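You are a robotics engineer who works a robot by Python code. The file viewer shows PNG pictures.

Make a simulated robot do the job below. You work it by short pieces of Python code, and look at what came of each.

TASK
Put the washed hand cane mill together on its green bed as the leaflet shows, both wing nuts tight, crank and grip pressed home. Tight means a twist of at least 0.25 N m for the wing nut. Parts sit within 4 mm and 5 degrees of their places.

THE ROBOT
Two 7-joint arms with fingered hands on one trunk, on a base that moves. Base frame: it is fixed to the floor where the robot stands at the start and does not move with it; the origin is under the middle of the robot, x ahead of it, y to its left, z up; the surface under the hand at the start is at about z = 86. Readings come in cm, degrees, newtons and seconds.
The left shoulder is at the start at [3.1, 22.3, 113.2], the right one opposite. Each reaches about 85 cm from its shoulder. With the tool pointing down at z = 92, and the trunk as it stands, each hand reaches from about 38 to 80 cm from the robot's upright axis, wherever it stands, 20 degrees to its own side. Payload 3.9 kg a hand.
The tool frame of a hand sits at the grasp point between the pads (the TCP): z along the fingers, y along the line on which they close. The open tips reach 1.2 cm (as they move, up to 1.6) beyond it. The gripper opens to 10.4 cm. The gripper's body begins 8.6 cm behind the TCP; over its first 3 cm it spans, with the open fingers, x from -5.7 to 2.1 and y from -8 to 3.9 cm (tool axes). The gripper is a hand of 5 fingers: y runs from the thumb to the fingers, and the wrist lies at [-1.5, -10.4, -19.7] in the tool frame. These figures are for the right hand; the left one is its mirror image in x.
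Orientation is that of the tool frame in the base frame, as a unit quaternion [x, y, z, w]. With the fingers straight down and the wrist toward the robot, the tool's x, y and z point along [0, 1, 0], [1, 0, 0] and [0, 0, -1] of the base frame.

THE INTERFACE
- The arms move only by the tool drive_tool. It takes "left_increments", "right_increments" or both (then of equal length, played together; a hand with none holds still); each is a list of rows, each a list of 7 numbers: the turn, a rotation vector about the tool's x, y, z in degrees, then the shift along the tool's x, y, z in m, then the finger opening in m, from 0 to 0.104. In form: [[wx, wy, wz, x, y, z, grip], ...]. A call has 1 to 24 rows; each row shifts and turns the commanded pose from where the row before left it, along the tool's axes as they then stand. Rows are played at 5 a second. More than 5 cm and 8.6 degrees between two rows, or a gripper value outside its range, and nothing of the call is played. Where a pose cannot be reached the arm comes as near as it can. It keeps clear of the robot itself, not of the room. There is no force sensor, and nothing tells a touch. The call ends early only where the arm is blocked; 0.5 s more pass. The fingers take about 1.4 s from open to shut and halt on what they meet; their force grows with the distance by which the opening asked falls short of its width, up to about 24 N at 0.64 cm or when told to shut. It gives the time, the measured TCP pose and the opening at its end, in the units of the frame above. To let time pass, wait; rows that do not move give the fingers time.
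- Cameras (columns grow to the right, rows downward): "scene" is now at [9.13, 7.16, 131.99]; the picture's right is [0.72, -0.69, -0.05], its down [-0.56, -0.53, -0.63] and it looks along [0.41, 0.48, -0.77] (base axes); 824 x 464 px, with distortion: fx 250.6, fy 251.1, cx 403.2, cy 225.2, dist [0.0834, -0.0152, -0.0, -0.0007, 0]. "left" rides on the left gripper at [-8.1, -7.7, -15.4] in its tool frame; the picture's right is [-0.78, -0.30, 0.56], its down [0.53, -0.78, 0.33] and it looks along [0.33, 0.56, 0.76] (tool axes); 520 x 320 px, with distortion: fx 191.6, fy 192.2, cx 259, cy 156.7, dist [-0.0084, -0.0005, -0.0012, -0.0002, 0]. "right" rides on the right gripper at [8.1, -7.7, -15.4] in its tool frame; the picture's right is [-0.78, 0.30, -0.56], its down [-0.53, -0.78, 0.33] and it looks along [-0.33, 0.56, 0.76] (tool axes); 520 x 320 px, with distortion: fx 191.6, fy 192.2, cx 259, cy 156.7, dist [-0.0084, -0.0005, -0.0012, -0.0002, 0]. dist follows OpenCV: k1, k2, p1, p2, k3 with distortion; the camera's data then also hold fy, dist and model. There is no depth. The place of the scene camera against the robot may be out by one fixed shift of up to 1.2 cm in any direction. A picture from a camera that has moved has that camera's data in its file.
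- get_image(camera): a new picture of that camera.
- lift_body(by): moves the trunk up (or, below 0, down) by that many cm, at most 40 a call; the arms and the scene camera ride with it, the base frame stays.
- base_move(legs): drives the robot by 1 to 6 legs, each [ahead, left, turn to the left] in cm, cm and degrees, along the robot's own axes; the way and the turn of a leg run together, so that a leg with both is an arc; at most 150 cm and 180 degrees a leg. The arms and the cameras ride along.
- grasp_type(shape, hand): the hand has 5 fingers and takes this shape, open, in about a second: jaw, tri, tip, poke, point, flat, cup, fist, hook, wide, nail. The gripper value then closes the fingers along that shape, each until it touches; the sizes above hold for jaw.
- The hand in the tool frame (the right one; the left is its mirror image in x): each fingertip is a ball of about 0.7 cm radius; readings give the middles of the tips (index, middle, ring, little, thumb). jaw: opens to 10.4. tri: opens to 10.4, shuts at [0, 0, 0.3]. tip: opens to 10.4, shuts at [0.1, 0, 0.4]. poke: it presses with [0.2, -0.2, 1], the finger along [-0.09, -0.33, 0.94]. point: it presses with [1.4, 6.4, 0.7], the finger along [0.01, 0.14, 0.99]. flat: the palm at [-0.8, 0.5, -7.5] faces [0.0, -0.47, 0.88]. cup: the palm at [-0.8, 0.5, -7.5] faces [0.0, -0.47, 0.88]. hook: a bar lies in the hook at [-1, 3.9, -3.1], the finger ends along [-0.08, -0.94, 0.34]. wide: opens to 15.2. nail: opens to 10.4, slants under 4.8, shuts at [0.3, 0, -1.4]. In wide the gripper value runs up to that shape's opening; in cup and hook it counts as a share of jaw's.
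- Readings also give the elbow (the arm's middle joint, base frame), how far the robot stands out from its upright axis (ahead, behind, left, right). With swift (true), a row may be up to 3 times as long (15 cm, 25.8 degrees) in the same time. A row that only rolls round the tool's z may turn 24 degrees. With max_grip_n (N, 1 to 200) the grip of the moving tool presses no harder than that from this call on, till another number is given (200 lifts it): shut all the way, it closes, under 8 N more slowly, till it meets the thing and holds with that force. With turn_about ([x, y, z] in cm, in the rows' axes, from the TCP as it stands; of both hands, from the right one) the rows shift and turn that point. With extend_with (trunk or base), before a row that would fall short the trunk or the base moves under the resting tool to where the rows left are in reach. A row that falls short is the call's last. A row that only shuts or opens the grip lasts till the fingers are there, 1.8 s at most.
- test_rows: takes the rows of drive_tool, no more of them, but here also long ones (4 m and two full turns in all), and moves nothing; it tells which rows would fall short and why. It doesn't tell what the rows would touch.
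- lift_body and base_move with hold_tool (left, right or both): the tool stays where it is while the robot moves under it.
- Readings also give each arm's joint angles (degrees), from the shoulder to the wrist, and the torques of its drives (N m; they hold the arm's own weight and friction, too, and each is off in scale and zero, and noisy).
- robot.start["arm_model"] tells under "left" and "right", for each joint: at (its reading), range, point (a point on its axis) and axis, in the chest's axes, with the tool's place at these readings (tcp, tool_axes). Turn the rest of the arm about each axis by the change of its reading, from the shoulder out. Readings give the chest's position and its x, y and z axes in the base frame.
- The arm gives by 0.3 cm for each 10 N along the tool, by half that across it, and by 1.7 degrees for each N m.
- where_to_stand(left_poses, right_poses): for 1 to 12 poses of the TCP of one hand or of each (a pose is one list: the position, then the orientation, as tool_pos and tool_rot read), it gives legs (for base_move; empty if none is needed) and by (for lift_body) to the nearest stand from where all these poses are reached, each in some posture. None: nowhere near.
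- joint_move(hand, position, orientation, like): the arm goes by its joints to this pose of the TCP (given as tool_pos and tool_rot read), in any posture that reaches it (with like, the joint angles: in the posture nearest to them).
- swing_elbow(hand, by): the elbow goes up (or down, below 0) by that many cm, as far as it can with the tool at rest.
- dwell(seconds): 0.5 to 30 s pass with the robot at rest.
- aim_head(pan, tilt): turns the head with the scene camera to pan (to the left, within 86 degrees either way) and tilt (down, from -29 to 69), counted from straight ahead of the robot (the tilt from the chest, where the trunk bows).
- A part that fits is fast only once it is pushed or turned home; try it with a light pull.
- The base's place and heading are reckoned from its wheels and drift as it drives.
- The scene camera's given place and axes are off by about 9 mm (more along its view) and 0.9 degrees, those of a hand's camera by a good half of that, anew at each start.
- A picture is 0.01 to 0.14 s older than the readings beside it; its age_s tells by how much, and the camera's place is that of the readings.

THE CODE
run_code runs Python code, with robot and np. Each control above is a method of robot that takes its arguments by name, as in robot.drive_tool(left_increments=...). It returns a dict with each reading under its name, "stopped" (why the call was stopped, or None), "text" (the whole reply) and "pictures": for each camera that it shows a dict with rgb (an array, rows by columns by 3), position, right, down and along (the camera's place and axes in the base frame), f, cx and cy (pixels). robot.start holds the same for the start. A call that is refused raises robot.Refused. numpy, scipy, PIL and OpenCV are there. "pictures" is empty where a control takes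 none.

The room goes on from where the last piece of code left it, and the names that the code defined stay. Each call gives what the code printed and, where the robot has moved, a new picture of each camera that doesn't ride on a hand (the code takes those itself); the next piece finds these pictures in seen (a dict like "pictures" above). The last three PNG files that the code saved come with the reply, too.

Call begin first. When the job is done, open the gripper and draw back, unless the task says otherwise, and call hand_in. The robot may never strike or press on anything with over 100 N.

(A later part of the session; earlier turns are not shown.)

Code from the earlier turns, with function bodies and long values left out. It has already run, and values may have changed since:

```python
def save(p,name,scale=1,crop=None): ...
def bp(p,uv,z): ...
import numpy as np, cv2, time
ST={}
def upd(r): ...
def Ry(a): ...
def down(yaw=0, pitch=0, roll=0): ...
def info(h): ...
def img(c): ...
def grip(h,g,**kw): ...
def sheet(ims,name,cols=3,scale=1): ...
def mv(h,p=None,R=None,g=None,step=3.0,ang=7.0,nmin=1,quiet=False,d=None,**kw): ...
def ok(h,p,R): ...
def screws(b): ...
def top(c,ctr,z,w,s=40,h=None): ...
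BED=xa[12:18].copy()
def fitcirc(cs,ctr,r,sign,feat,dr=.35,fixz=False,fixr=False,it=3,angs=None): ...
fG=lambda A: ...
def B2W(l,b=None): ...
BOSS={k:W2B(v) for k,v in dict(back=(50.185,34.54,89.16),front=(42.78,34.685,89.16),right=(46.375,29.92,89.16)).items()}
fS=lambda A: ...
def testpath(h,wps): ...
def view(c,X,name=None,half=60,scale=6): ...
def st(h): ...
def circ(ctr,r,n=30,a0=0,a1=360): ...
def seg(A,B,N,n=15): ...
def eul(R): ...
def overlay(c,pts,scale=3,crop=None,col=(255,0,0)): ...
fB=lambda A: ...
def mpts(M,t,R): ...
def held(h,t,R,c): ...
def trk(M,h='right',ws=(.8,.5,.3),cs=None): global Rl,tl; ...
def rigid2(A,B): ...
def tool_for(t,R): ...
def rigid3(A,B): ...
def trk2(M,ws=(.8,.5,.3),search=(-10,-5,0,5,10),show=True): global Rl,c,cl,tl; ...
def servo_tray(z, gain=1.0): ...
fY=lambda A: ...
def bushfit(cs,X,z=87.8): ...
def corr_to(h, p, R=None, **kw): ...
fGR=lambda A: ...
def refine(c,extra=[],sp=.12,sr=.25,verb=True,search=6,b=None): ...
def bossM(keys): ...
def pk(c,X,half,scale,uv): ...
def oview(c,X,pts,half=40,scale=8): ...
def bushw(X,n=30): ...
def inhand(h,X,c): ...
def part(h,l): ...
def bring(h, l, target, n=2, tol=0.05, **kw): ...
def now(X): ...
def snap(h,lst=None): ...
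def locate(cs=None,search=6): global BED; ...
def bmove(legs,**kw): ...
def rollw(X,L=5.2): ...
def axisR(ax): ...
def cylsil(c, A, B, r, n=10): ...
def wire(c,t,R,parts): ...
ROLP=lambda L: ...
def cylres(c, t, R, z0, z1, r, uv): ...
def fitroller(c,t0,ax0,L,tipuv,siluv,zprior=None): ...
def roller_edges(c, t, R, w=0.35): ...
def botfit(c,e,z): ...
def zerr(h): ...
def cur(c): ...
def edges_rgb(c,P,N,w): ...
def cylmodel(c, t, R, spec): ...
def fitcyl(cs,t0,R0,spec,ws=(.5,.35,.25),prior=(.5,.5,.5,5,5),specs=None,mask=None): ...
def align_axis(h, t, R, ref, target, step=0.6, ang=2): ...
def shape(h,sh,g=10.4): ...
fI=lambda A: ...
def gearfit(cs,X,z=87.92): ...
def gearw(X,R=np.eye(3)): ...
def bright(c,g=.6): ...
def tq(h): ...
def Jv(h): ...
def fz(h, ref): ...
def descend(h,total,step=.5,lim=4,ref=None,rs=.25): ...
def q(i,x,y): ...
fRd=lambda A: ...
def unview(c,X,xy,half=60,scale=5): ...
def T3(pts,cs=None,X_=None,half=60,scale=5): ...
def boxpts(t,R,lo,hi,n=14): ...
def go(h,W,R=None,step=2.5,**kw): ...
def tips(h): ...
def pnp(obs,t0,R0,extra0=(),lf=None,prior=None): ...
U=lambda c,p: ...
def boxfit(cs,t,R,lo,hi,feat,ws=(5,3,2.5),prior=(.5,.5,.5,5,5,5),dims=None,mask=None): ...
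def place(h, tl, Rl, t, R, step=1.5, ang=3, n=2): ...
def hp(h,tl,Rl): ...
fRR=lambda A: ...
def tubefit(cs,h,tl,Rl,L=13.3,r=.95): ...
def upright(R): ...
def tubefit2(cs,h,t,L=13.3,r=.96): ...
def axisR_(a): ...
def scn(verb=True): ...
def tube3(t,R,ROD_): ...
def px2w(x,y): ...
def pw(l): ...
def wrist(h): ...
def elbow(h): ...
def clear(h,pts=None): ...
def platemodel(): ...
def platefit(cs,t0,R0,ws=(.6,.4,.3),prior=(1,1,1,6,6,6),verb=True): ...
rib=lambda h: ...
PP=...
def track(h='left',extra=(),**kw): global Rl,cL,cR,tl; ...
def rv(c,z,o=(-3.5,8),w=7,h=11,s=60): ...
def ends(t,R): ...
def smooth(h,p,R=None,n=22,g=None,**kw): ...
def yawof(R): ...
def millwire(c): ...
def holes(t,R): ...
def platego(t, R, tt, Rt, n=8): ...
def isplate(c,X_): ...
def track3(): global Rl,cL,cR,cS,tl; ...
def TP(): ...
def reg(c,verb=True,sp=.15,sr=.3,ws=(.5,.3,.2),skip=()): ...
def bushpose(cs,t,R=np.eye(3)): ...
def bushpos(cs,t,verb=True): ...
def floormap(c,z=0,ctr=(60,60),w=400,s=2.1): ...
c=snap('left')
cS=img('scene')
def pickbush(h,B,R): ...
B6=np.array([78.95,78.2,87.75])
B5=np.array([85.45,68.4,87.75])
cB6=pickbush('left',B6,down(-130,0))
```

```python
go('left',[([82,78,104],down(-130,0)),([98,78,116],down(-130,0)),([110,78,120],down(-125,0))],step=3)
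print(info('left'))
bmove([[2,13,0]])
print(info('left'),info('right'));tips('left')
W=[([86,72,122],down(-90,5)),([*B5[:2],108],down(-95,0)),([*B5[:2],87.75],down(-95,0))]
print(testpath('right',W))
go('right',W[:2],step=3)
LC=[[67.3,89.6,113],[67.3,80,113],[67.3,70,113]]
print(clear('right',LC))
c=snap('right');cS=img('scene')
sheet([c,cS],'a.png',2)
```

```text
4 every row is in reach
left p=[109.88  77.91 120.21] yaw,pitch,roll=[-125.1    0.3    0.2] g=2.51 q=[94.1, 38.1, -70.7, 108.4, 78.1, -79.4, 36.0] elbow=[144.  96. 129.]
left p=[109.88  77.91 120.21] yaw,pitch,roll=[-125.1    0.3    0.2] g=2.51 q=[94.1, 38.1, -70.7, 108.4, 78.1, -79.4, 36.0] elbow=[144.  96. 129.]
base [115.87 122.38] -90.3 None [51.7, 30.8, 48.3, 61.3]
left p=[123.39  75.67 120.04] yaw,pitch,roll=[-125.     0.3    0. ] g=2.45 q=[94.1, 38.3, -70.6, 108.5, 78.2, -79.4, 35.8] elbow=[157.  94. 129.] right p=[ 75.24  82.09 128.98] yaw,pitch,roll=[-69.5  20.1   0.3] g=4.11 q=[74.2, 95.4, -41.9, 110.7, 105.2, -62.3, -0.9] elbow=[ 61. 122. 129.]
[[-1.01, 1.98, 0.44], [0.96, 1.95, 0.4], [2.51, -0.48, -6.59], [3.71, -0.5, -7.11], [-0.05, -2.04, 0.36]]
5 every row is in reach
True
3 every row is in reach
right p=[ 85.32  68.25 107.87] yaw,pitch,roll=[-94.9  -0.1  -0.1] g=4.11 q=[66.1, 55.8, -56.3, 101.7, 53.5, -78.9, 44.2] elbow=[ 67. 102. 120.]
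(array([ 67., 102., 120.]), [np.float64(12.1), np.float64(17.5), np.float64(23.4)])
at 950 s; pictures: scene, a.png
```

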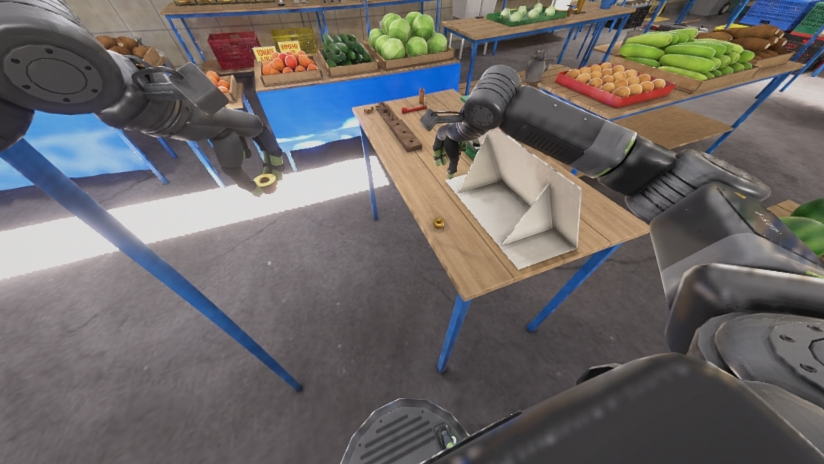

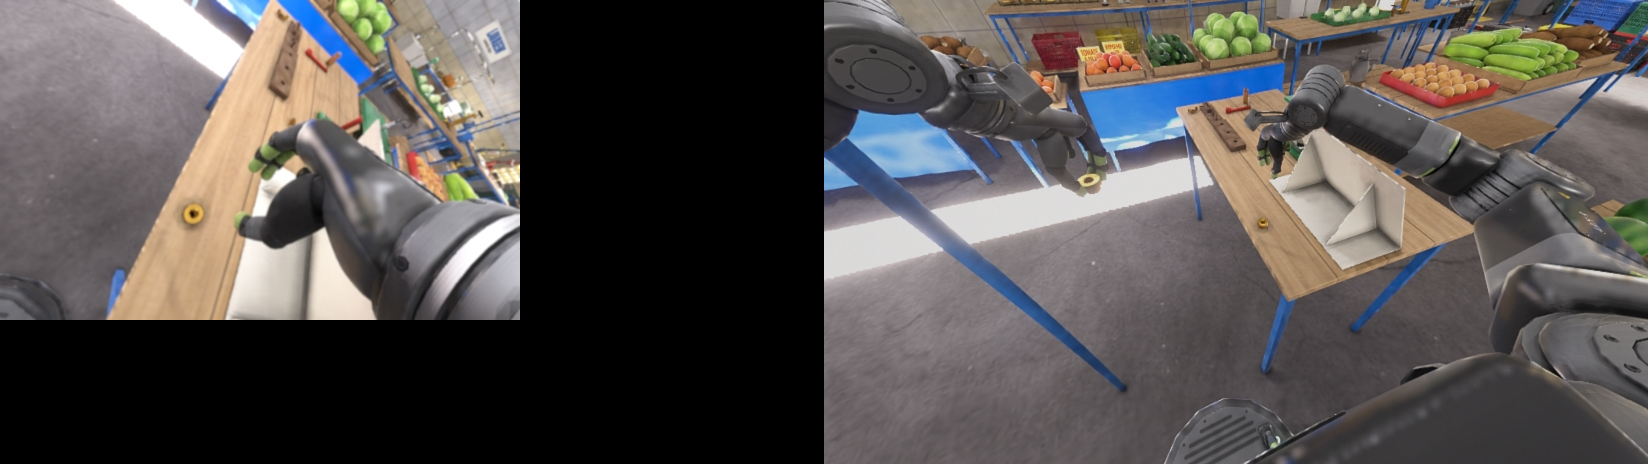

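```python
upd(robot.swing_elbow(hand='right',by=20));print(info('right'),clear('right',LC))
c=snap('right');B5=bushfit([c],B5,87.75)
R=down(-95,0)
for z in (102,97):
    mv('right',[*B5[:2],z],R,g=4.4,step=2.5,quiet=True);print(z,clear('right',LC))
    if min(clear('right',LC)[1])<11: break
upd(robot.swing_elbow(hand='right',by=15));print(info('right'),clear('right',LC))
```

```text
right p=[ 85.35  68.27 107.92] yaw,pitch,roll=[-95.   -0.1  -0.1] g=4.11 q=[129.0, 48.3, -143.5, 101.7, 75.2, -41.7, 64.2] elbow=[ 70. 103. 140.] (array([ 70., 103., 140.]), [np.float64(22.7), np.float64(22.6), np.float64(24.4)])
(array([85.29, 68.2 , 87.75,  1.65]), np.float64(0.043142210201069786)) (array([85.25, 68.19, 87.75,  0.63]), np.float64(0.04971370594353253))
102 (array([ 69., 101., 134.]), [np.float64(17.6), np.float64(18.2), np.float64(21.1)])
97 (array([ 68., 101., 130.]), [np.float64(14.0), np.float64(15.6), np.float64(19.6)])
right p=[85.16 68.1  97.12] yaw,pitch,roll=[-94.9  -0.1  -0.1] g=4.28 q=[115.2, 45.1, -146.4, 98.4, 56.0, -33.0, 82.0] elbow=[ 72.  98. 136.] (array([ 72.,  98., 136.]), [np.float64(16.8), np.float64(16.7), np.float64(19.7)])
at 955 s; pictures: scene
```

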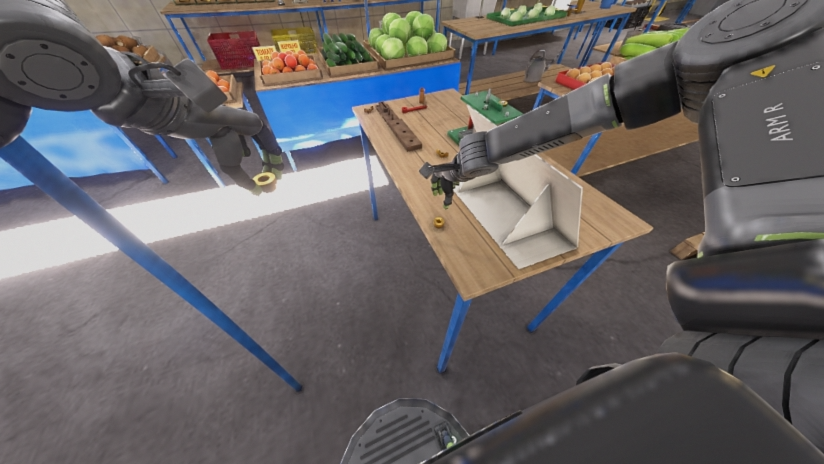

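```python
h='right';c=snap(h);B=bushfit([c],B5,87.75)
mv(h,[*B[:2],92],step=2,quiet=True);print(clear(h,LC))
assert min(clear(h,LC)[1])>11.5
c=snap(h);B=bushfit([c],B,87.75)
mv(h,[*B[:2],88.5],step=1.2,quiet=True);print(clear(h,LC));bring(h,np.zeros(3),np.r_[B[:2],87.75],step=.6);print(clear(h,LC))
c0=snap(h)
grip(h,0,max_grip_n=13);upd(robot.dwell(seconds=1.2));print(info(h));tips(h)
cB5=snap(h)
mv(h,d=[0,0,3],step=.8);tips(h);c2=snap(h);print(clear(h,LC))
sheet([view(c,c['tp'],half=37,scale=8) for c in (c0,cB5,c2)],'a.png',3)
```

```text
(array([85.26, 68.36, 87.75,  1.69]), np.float64(0.03740700319000545)) (array([85.26, 68.22, 87.75,  0.72]), np.float64(0.06649714821248409))
(array([ 70.,  98., 129.]), [np.float64(12.6), np.float64(14.2), np.float64(19.0)])
(array([85.43, 68.27, 87.75,  1.75]), np.float64(0.049958084890666665)) (array([85.35, 68.13, 87.75,  0.72]), np.float64(0.03566120959872676))
(array([ 70.,  98., 126.]), [np.float64(10.6), np.float64(13.4), np.float64(19.1)])
at [85.2  68.22 87.87] off [-0.15  0.09  0.12]
(array([ 70.,  99., 125.]), [np.float64(9.8), np.float64(13.3), np.float64(19.3)])
right p=[85.16 68.2  87.88] yaw,pitch,roll=[-94.9  -0.1  -0.1] g=2.48 q=[88.5, 50.2, -123.0, 91.4, 42.3, -38.1, 79.3] elbow=[ 70.  99. 125.]
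[[0.9, 1.89, 0.37], [-0.86, 1.75, 0.47], [-2.49, -0.51, -6.51], [-3.75, -0.65, -7.02], [0.1, -2.26, 0.35]]
right p=[85.41 68.17 90.94] yaw,pitch,roll=[-94.9  -0.1  -0.1] g=2.41 q=[92.3, 51.9, -122.5, 94.4, 46.2, -40.6, 75.8] elbow=[ 69.  99. 126.] err [-0.02 -0.27 -0.06] [0.1 0.1 0.1]
[[0.79, 1.76, 0.39], [-0.97, 1.77, 0.33], [-2.52, -0.38, -6.48], [-3.66, -0.47, -7.0], [0.01, -2.13, 0.34]]
(array([ 69.,  99., 126.]), [np.float64(10.8), np.float64(13.7), np.float64(19.2)])
at 964 s; pictures: scene, a.png
```

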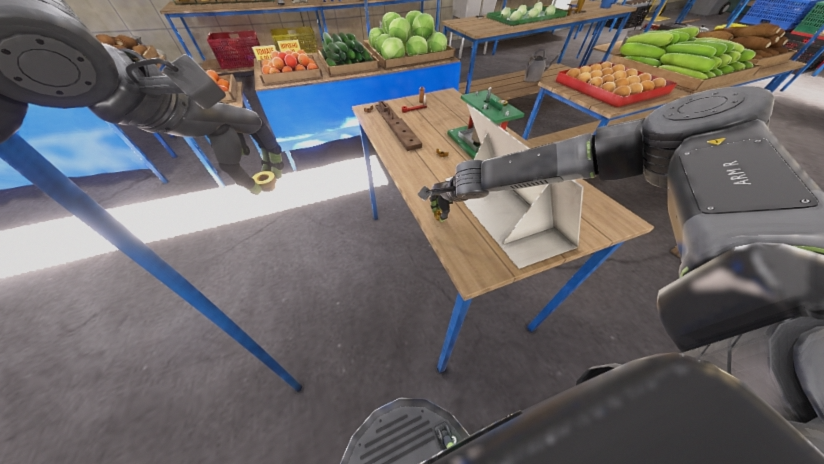

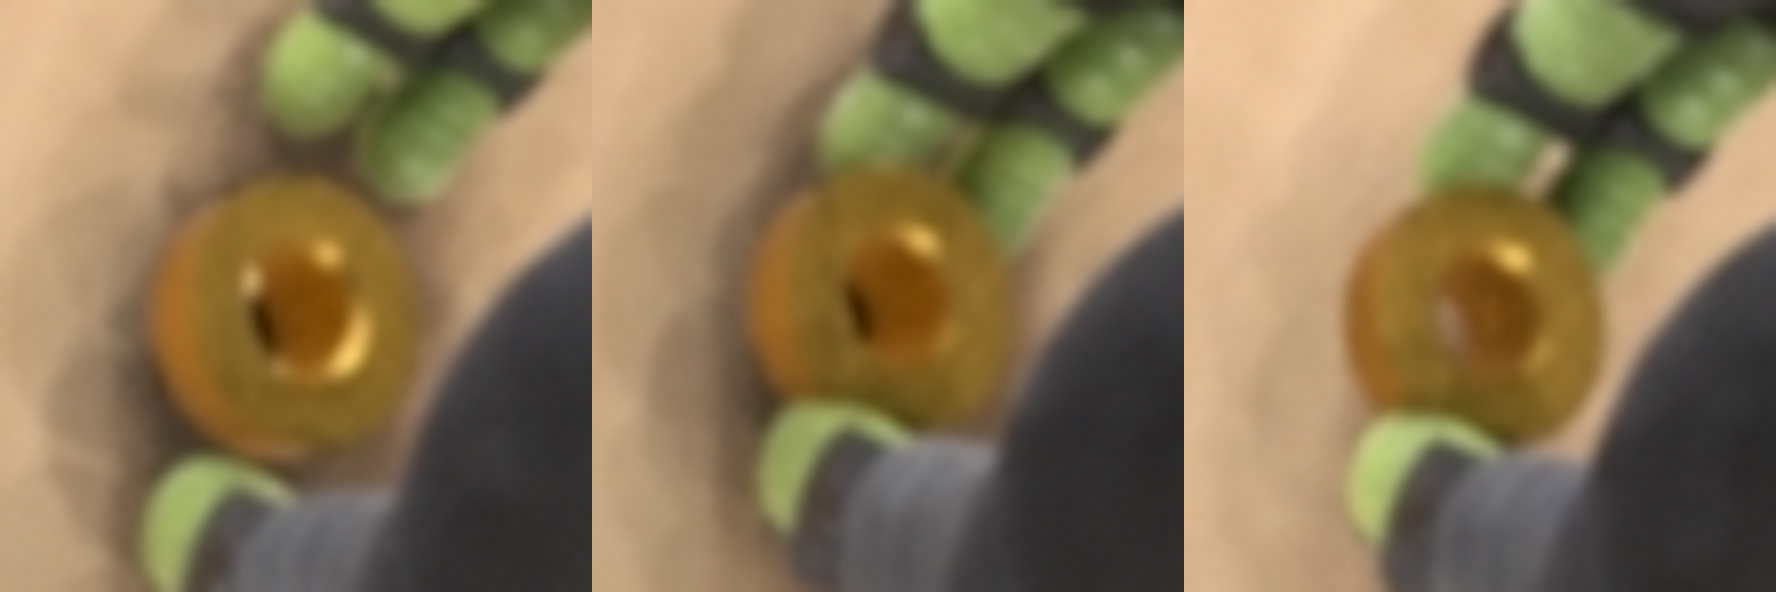

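```python
go('right',[([88,69,104],down(-95,0)),([96,76,116],down(-75,5)),([98,79,123],down(-60,10))],step=3)
go('left',[([128,77,123],down(-120,10))],step=2)
tips('left');tips('right')
upd(robot.aim_head(pan=-30,tilt=45))
bmove([[-11,0,0],[0,-121,0]]);print(ST['left_grip_width'],ST['right_grip_width'])
bmove([[23,0,0],[0,0,90.3]]);print(ST['left_grip_width'],ST['right_grip_width'])
cS=img('scene');save(floormap(cS,z=85.9,ctr=(40,60),w=160,s=5),'a.png')
```

```text
4 every row is in reach
right p=[ 97.91  78.75 123.03] yaw,pitch,roll=[-60.2  10.2   0.3] g=2.34 q=[125.1, 63.3, -103.1, 122.1, 88.3, -56.5, 34.4] elbow=[ 65. 107. 136.]
1 every row is in reach
left p=[127.9   77.13 122.95] yaw,pitch,roll=[-120.     9.6   -0.1] g=2.4 q=[92.7, 49.7, -65.2, 119.4, 74.6, -76.8, 40.8] elbow=[162.  98. 129.]
[[-0.9, 1.93, 0.29], [0.88, 1.86, 0.45], [2.51, -0.48, -6.59], [3.71, -0.5, -7.11], [0.03, -2.16, 0.34]]
[[0.77, 1.72, 0.38], [-0.92, 1.85, 0.4], [-2.52, -0.38, -6.48], [-3.66, -0.47, -7.0], [-0.03, -2.19, 0.31]]
base [ -3.93 134.3 ] -90.1 None [50.0, 30.7, 53.5, 57.6]
2.54 2.46
base [ -3.87 110.94] 0.1 None [50.0, 30.7, 53.4, 57.7]
2.55 2.25
at 985 s; pictures: scene, a.png
```

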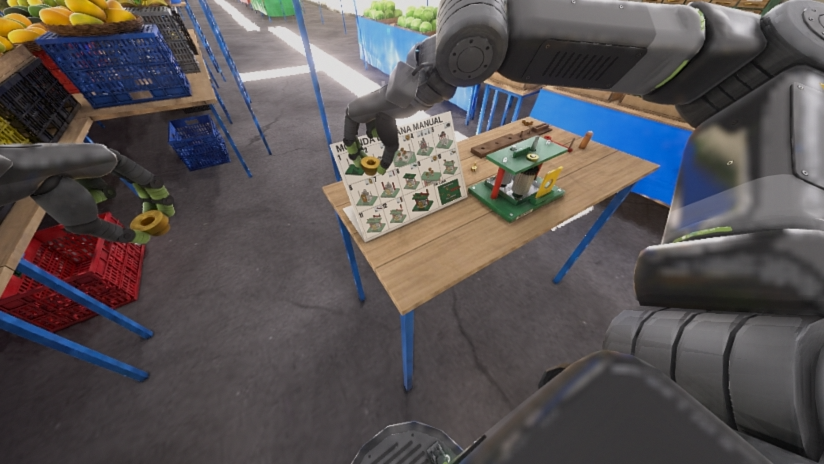

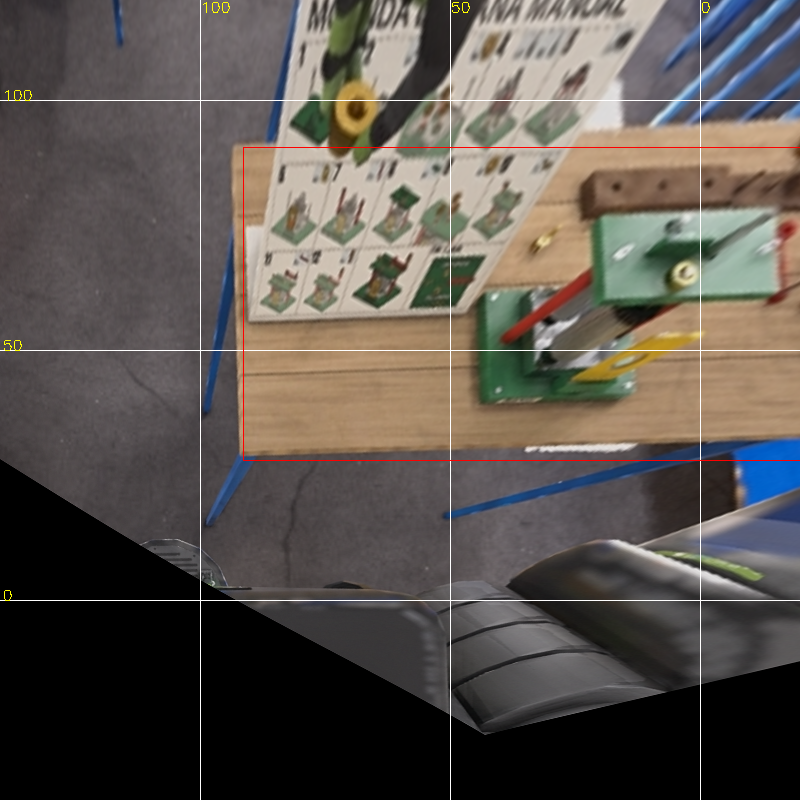

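```python
upd(robot.aim_head(pan=0,tilt=52))
bmove([[-1.5,0,0],[0,-82,0],[12,0,0]]);print(ST['left_grip_width'],ST['right_grip_width'])
print(info('left'),info('right'))
cL=snap('left');cR=snap('right');cS=img('scene')
sheet([oview(c,[46,32,92],[screws(BED),PP@TP()[1].T+TP()[0]],half=100,scale=3) for c in (cL,cR,cS)],'a.png',3)
```

```text
base [ 6.63 29.95] 0.0 None [49.9, 30.7, 53.4, 57.7]
2.55 2.34
left p=[ 51.05  42.09 122.89] yaw,pitch,roll=[-29.7  10.1   0.1] g=2.55 q=[92.6, 49.8, -65.1, 119.9, 74.2, -76.5, 41.1] elbow=[ 30.  76. 129.] right p=[ 49.93  12.03 123.03] yaw,pitch,roll=[30.3 10.2  0.2] g=2.34 q=[125.1, 63.4, -103.1, 122.2, 88.3, -56.5, 34.4] elbow=[ 22. -21. 136.]
at 993 s; pictures: scene, a.png
```

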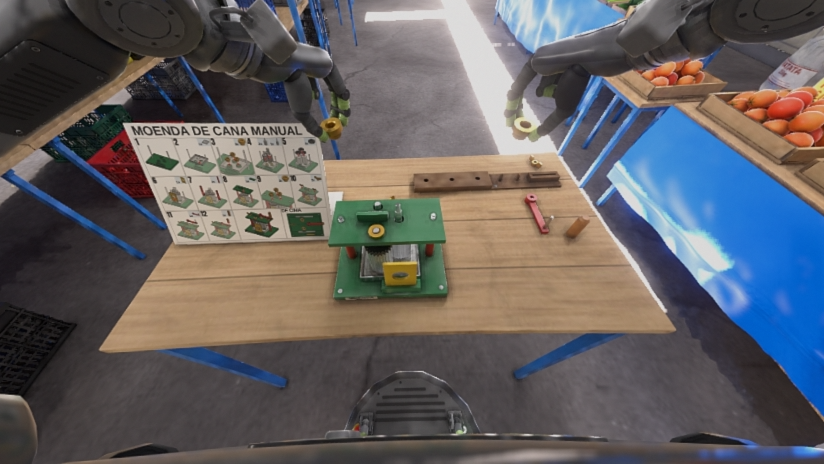

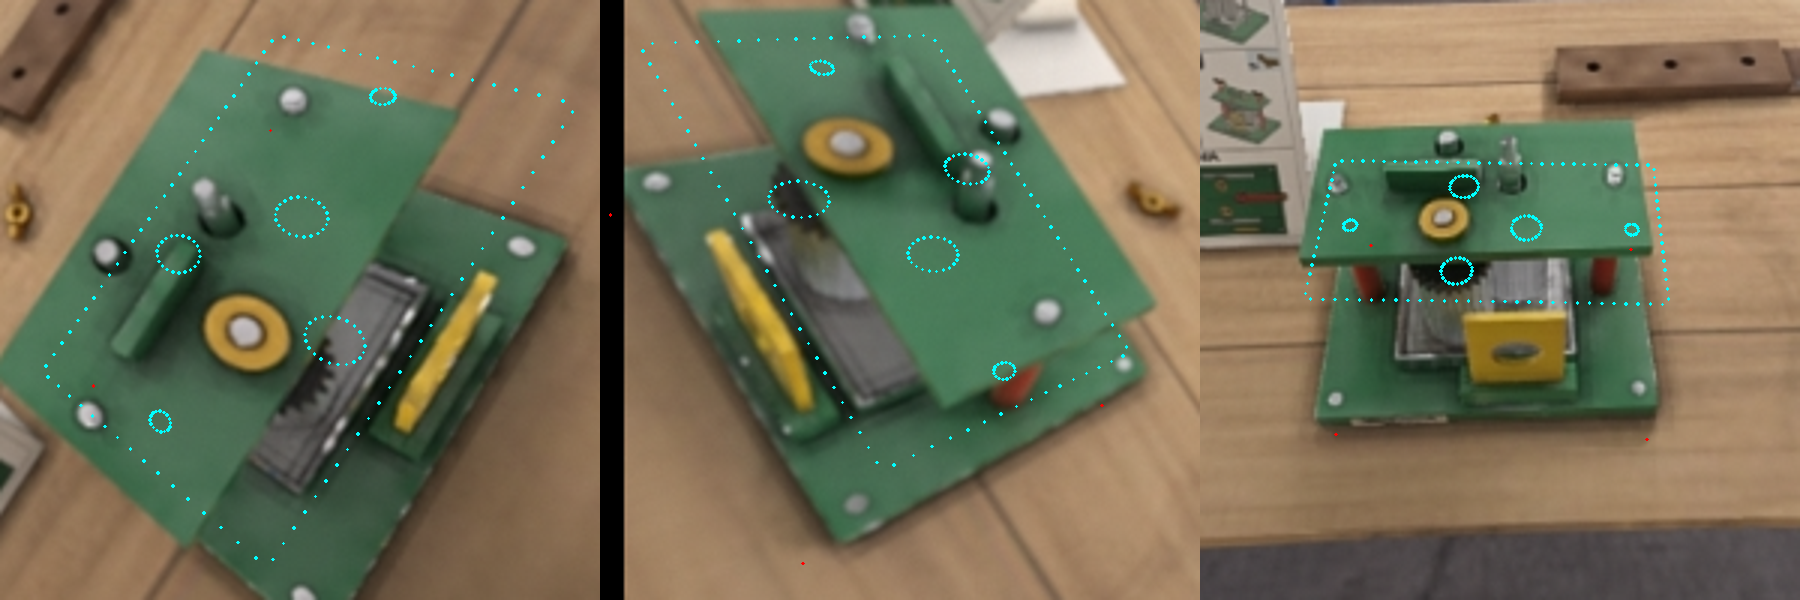

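```python
Xc=[46,32,92]
s1=bp(cR,unview(cR,Xc,(657,182),100,3),88);s2=bp(cR,unview(cR,Xc,(857,503),100,3),88);s3=bp(cR,unview(cR,Xc,(1124,364),100,3),88);print(s1.round(2),s2.round(2),s3.round(2))
m=(s1+s3)/2;BED=np.r_[m[:2],88,np.degrees(np.arctan2(*(s1-s2)[[1,0]]))-90,BED[4:]];print(BED.round(2))
locate([cL,cR],search=8)
for c in (cL,cR): platefit([c],*TP())
cS=scn()
sheet([oview(c,[49,33,95],[screws(BED),PP@TP()[1].T+TP()[0]],half=100,scale=3) for c in (cL,cR,cS)],'a.png',3)
```

```text
[39.26 46.41 88.  ] [39.58 22.37 88.  ] [57.27 22.59 88.  ]
[48.27 34.5  88.    0.75 23.97 17.67]
locate 2 views 4 marks [48.26 34.39 88.02  0.66 23.97 17.67] res 0.22
plate [ 49.14  34.42 102.11] yaw 0.19 normal [-0.01  0.01  1.  ] [163] 0.29
plate [ 48.94  34.14 102.63] yaw 0.58 normal [0. 0. 1.] [162] 0.41
 refine scene 2 screws [ 0.34  0.7  -0.57  1.01  0.73 -1.05] res [0.1 0.4]
at 993 s; pictures: a.png
```

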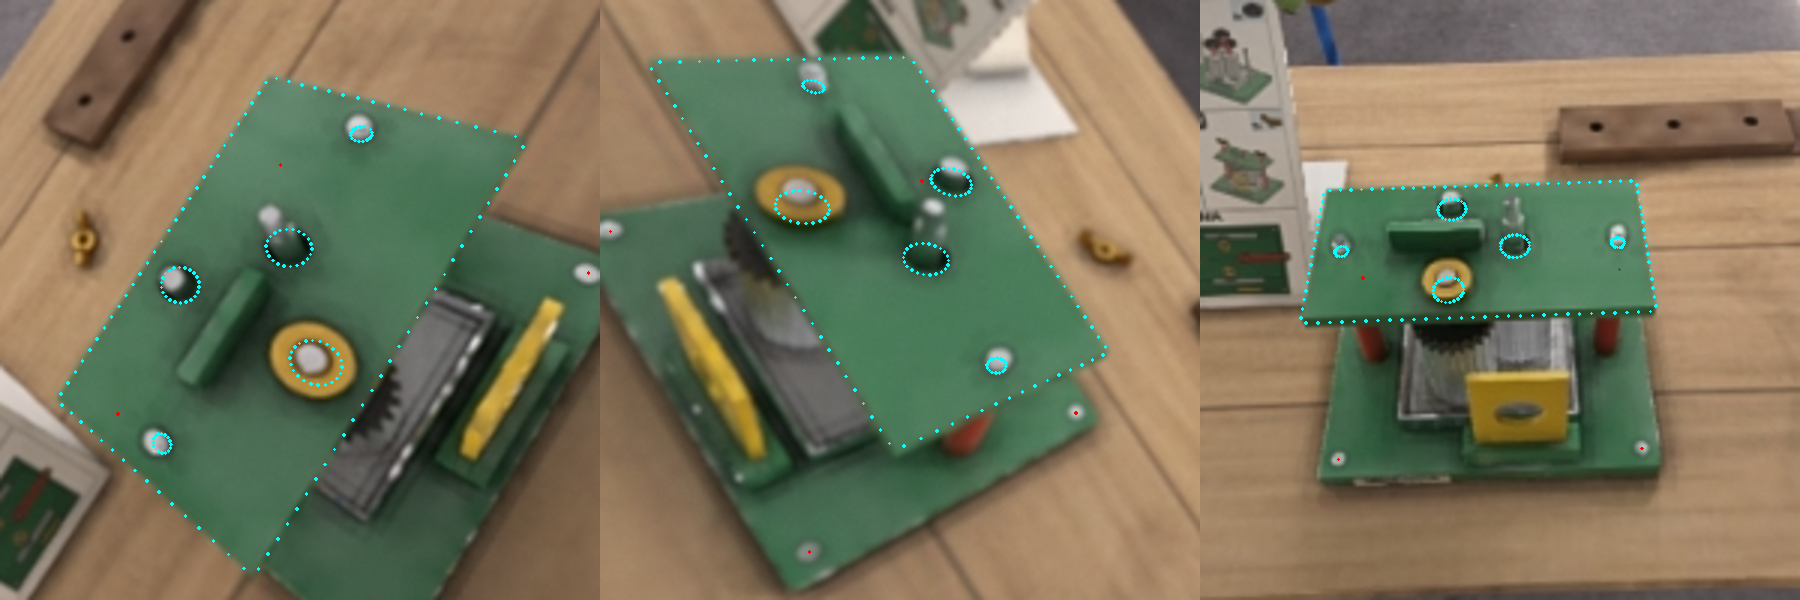

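```python
Pf,Pb,Pr=[np.r_[B2W(BOSS[k])[:2],102.05] for k in ('front','back','right')];print(Pf.round(2),Pb.round(2),Pr.round(2))
def shaftfit(cs,P_,top=1.2):
    ts,Rs,qq=fitcyl(cs,P_+[0,0,top],np.eye(3),[('sil',-1.0,-.3,.6),('far',0,.5)],prior=(.2,.2,.2,.1,.1));print('shaft-hole',(ts-P_).round(2),qq);return ts
tsb=shaftfit([reg(cL),reg(cR),reg(cS)],Pb)
go('right',[([58,10,116],down(55,25)),([63,12,112],down(70,40))],step=3)
go('left',[([52,40,114],down(-65,3)),([*Pb[:2],108],down(-80,0))],step=3)
tips('left')
cL=snap('left');cR=snap('right');cS=scn(False)
t=bushpos([cL],cL['tp']+cL['tR']@[0,-.1,0.0]);bl=cL['tR'].T@(t-cL['tp']);print('in hand',bl.round(2))
sheet([view(cB6,cB6['tp'],half=37,scale=8),view(cL,cL['tp'],half=37,scale=8),view(cR,Pb+[0,0,3],half=37,scale=8),view(cS,Pb+[0,0,3],half=37,scale=8)],'a.png',2)
```

```text
[ 45.4   36.54 102.05] [ 52.81  36.62 102.05] [ 49.14  31.89 102.05]
 reg left 92 [30 30 16 16] [ 0.01  0.01 -0.12  0.04  0.13  0.36] 0.27
 reg right 91 [29 30 16 16] [ 0.07  0.68 -0.06 -1.01  0.04 -0.28] 0.25
 reg scene 92 [30 30 16 16] [-1.24  0.05 -0.29 -0.03 -0.96 -0.01] 0.09
shaft-hole [-0.03  0.07  1.47] ([18, 18, 17], np.float64(0.28))
3 every row is in reach
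right p=[ 63.02  12.01 111.84] yaw,pitch,roll=[69.8 40.3  0.2] g=2.34 q=[70.3, 52.5, -70.4, 76.0, 150.2, -49.8, -78.0] elbow=[ 28. -17. 120.]
3 every row is in reach
left p=[ 52.85  36.44 107.94] yaw,pitch,roll=[-79.8   0.1  -0.1] g=2.55 q=[77.2, 37.1, -70.2, 96.3, 95.9, -68.7, -24.7] elbow=[ 34.  70. 121.]
[[-0.94, 1.93, 0.27], [0.88, 1.83, 0.42], [2.51, -0.48, -6.59], [3.71, -0.5, -7.11], [-0.1, -2.08, 0.23]]
bush [ 52.99  36.39 107.97] ([50], np.float64(0.73))
in hand [ 0.12  0.08 -0.03]
at 999 s; pictures: scene, a.png
```

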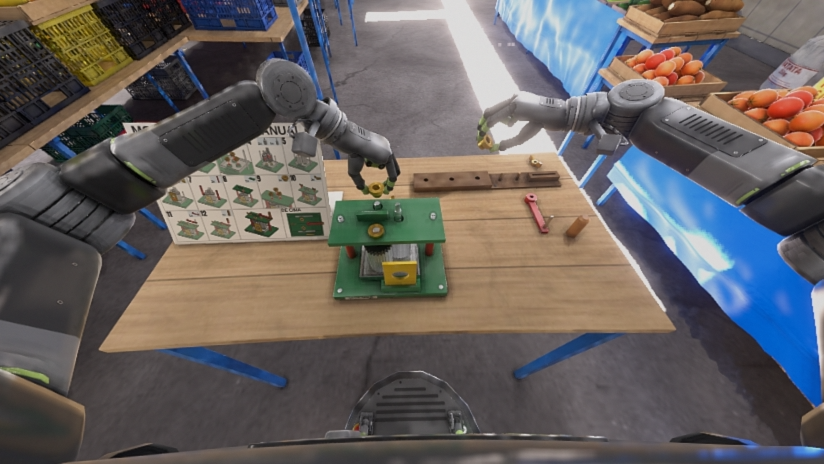

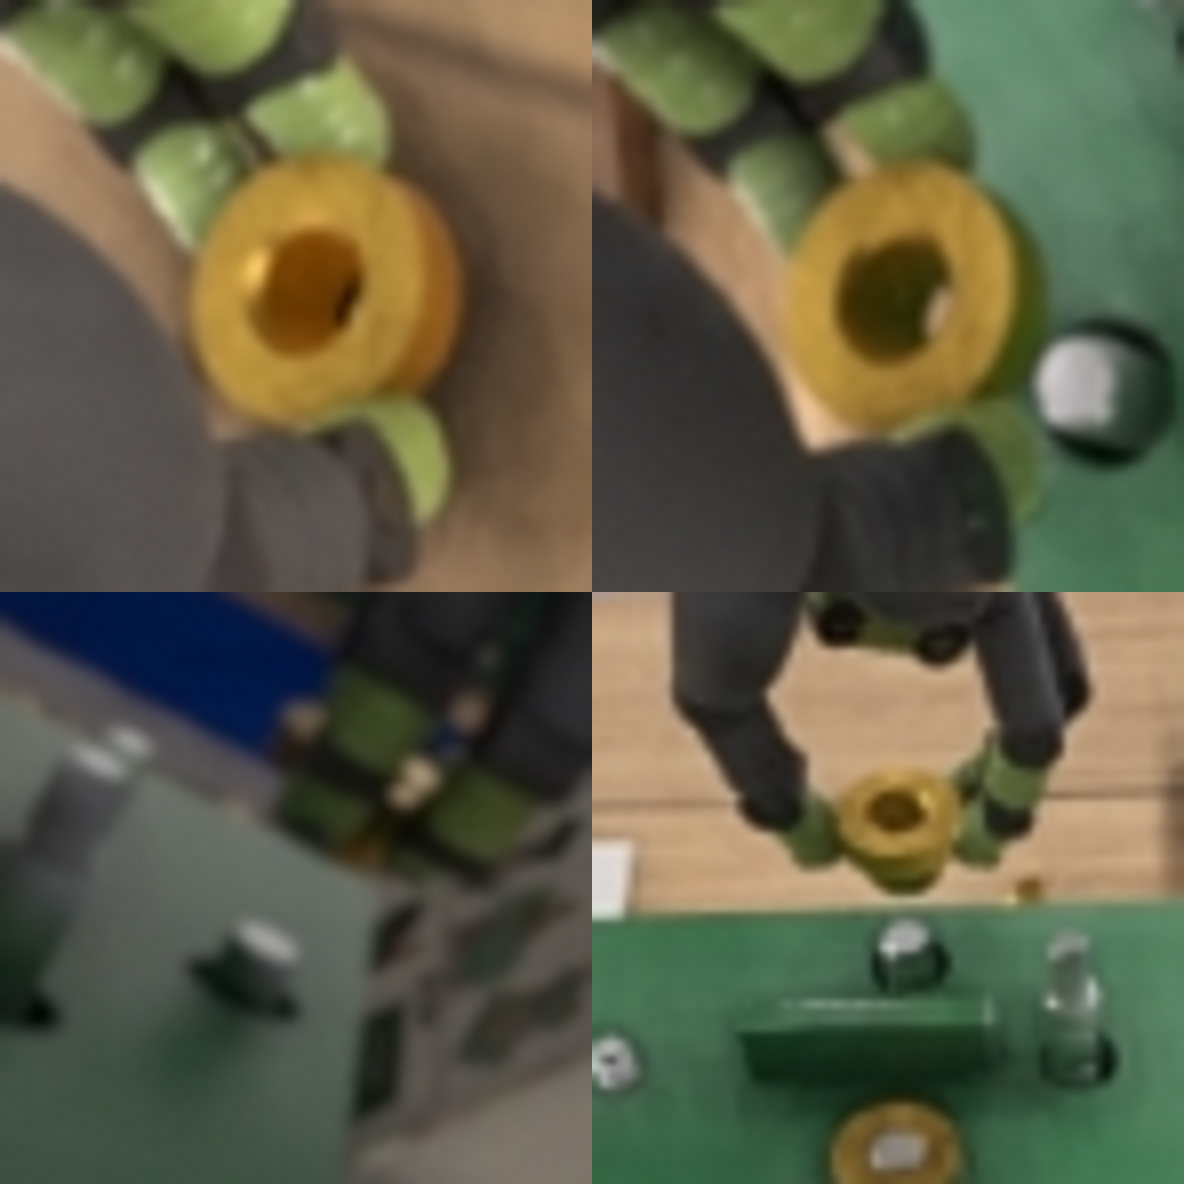

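```python
def bushtop(c,X_):
    a,m=fitcirc([c],X_,1.66,-1,fY,dr=.4,fixz=True,angs=None)
    b,m2=fitcirc([c],a[:3],.7,1,fRd,dr=.28,fixz=True);return a,b
def relbush(h,P_,bz=0.0):
    c=snap(h);s_=scn(False);z=c['tp'][2]+bz;out=[]
    for k in (c,s_):
        kr=reg(k,verb=False)
        hh,m=fitcirc([kr],P_,1.06,1,fG,dr=.3,fixz=True,fixr=True)
        t=bushpos([kr],np.r_[c['tp'][:2],z],verb=False);a,b=bushtop(kr,t)
        print(k['h'],'hole-nominal',(hh[:2]-P_[:2]).round(2),'bush-nominal',(t[:2]-P_[:2]).round(2),'rim',(a[:2]-P_[:2]).round(2),'bore',(b[:2]-P_[:2]).round(2));out.append((kr,t))
    return out
o=relbush('left',Pb)
mv('left',d=[-.1,.2,-2.0],step=.8);o=relbush('left',Pb);cR=snap('right')
sheet([oview(c,Pb+[0,0,2],[wire(c,t,np.eye(3),[(-.85,0,1.6),(-1.9,-.85,1.0)]),circ(Pb,1.05)[0]],half=37,scale=8) for c,t in o]+[view(cR,Pb+[0,0,2],half=37,scale=8)],'a.png',3)
```

```text
left hole-nominal [-0.03  0.02] bush-nominal [ 0.11 -0.34] rim [-0.02 -0.3 ] bore [-0.02 -0.33]
scene hole-nominal [-0.19  0.01] bush-nominal [ 0.03 -0.23] rim [ 0.04 -0.25] bore [ 0.04 -0.2 ]
left p=[ 52.68  36.65 106.01] yaw,pitch,roll=[-79.8   0.   -0.3] g=2.55 q=[75.1, 37.5, -70.8, 96.5, 94.7, -67.2, -25.7] elbow=[ 34.  71. 121.] err [-0.02 -0.17  0.01] [-0.1  0.2  0.2]
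left hole-nominal [-0.07  0.01] bush-nominal [ 0.07 -0.08] rim [-0.06 -0.06] bore [-0.03 -0.05]
scene hole-nominal [-0.1   0.02] bush-nominal [-0.18 -0.08] rim [-0.23 -0.16] bore [-0.23 -0.11]
at 1000 s; pictures: scene, a.png
```

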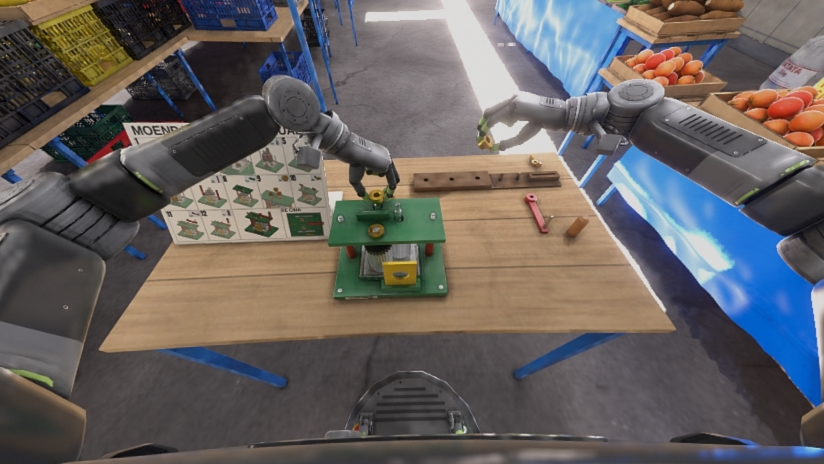

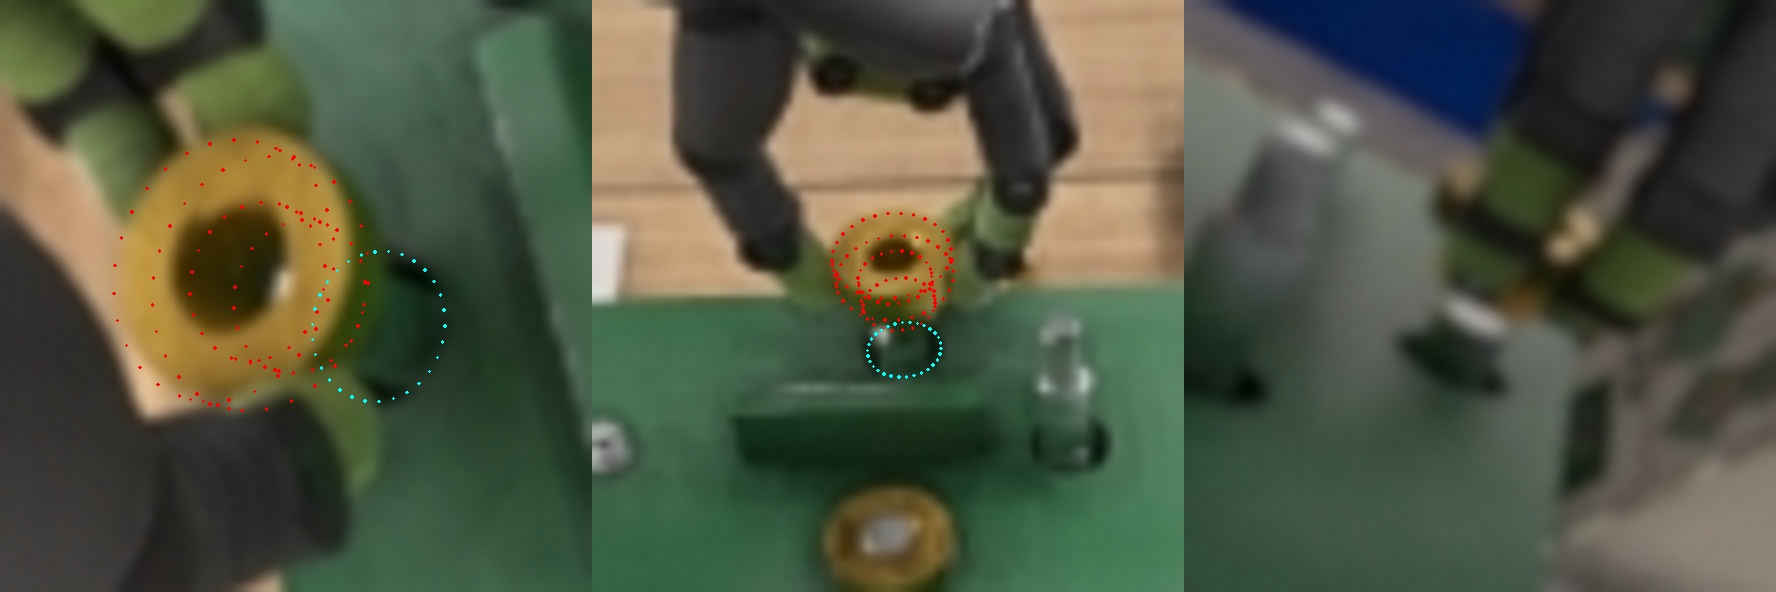

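```python
mv('left',d=[.02,.12,-.2],quiet=True)
F=descend('left',2.4,step=.3,lim=3.5)
cL=snap('left');cR=snap('right');cS=scn(False);tips('left')
sheet([oview(c,Pb+[0,0,1],[],half=37,scale=8) for c in (cL,cR,cS)],'a.png',3)
```

```text
z=105.63 lag=0.03 F=0.2 g=2.55
  z=105.21 lag=-0.09 F=0.4 g=2.55
  z=104.97 lag=-0.03 F=0.5 g=2.58
  z=104.56 lag=-0.14 F=-0.8 g=2.56
  z=104.38 lag=-0.02 F=0.3 g=2.56
  z=104.21 lag=0.11 F=0.6 g=2.56
  z=103.75 lag=-0.05 F=1.3 g=2.59
  z=103.65 lag=0.15 F=2.9 g=2.6
[[-0.78, 1.86, 0.4], [0.95, 1.76, 0.47], [2.51, -0.48, -6.59], [3.71, -0.5, -7.11], [-0.1, -2.16, 0.31]]
at 1006 s; pictures: scene, a.png
```

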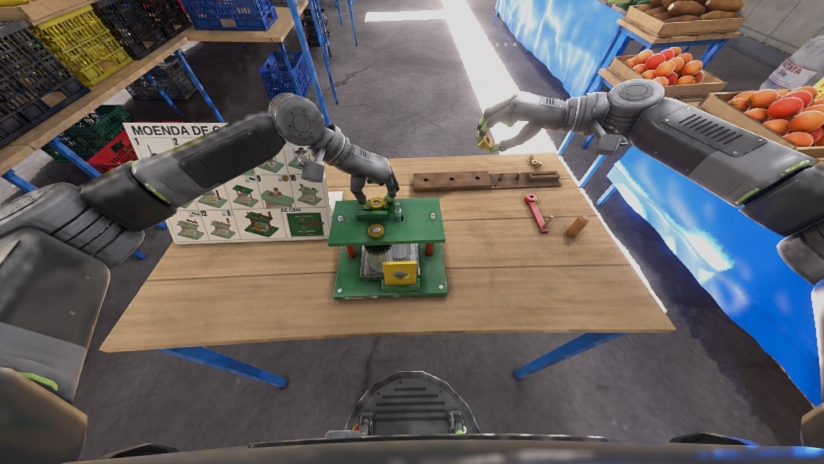

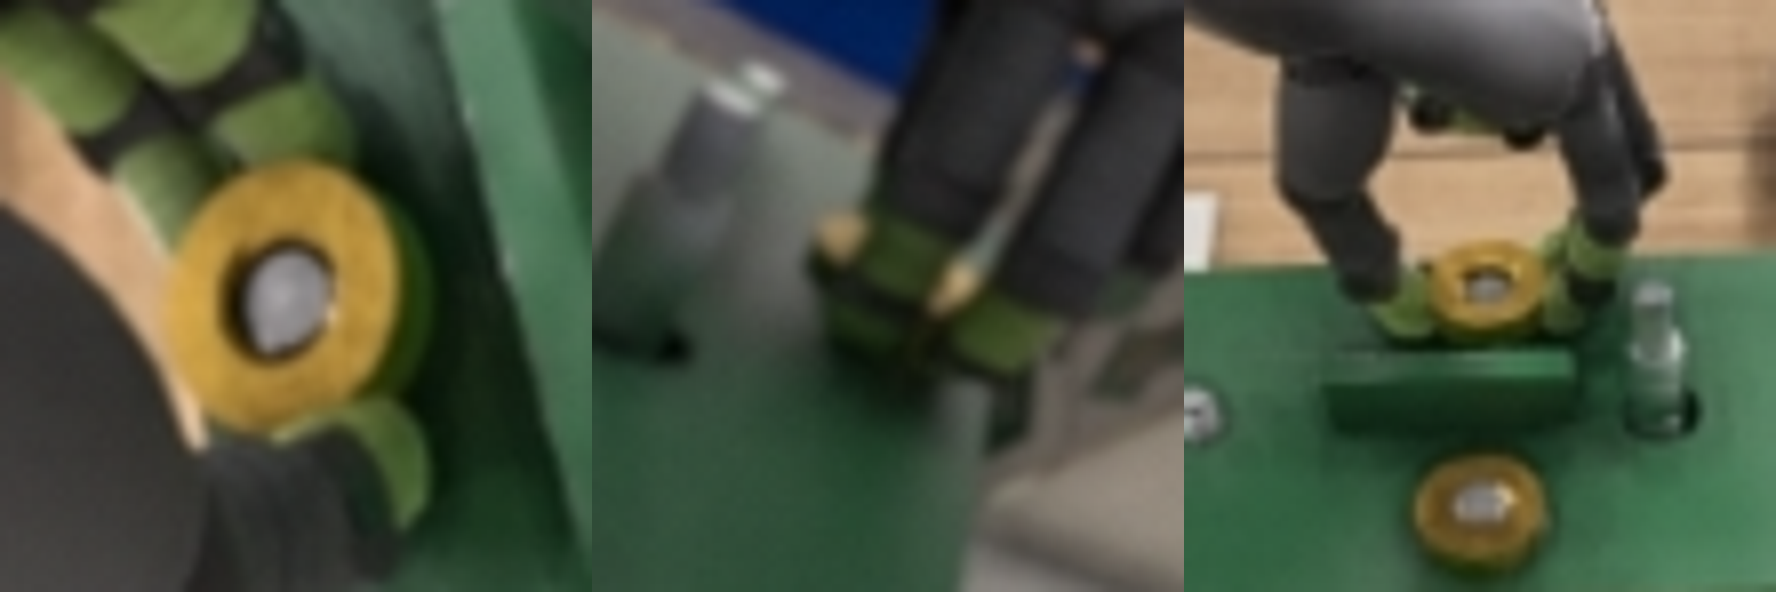

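```python
grip('left',4.2);upd(robot.dwell(seconds=.8))
mv('left',d=[0,0,4],step=1)
cL=snap('left');cR=snap('right');cS=scn(False);cs=[reg(c,False) for c in (cL,cR,cS)]
t=Pb+[0,0,.9]
sheet([oview(c,Pb+[0,0,1],[wire(c,t,np.eye(3),[(-.9,0,1.6)])],half=37,scale=8) for c in cs]+[oview(c,Pb+[0,0,1],[],half=37,scale=8) for c in cs],'a.png',3)
```

```text
left p=[ 52.93  36.73 107.51] yaw,pitch,roll=[-79.8  -0.   -0.1] g=4.19 q=[76.2, 37.4, -70.3, 96.2, 95.5, -68.2, -25.5] elbow=[ 34.  71. 121.] err [ 0.2  -0.21  0.11] [0.  0.1 0.2]
at 1010 s; pictures: scene, a.png
```

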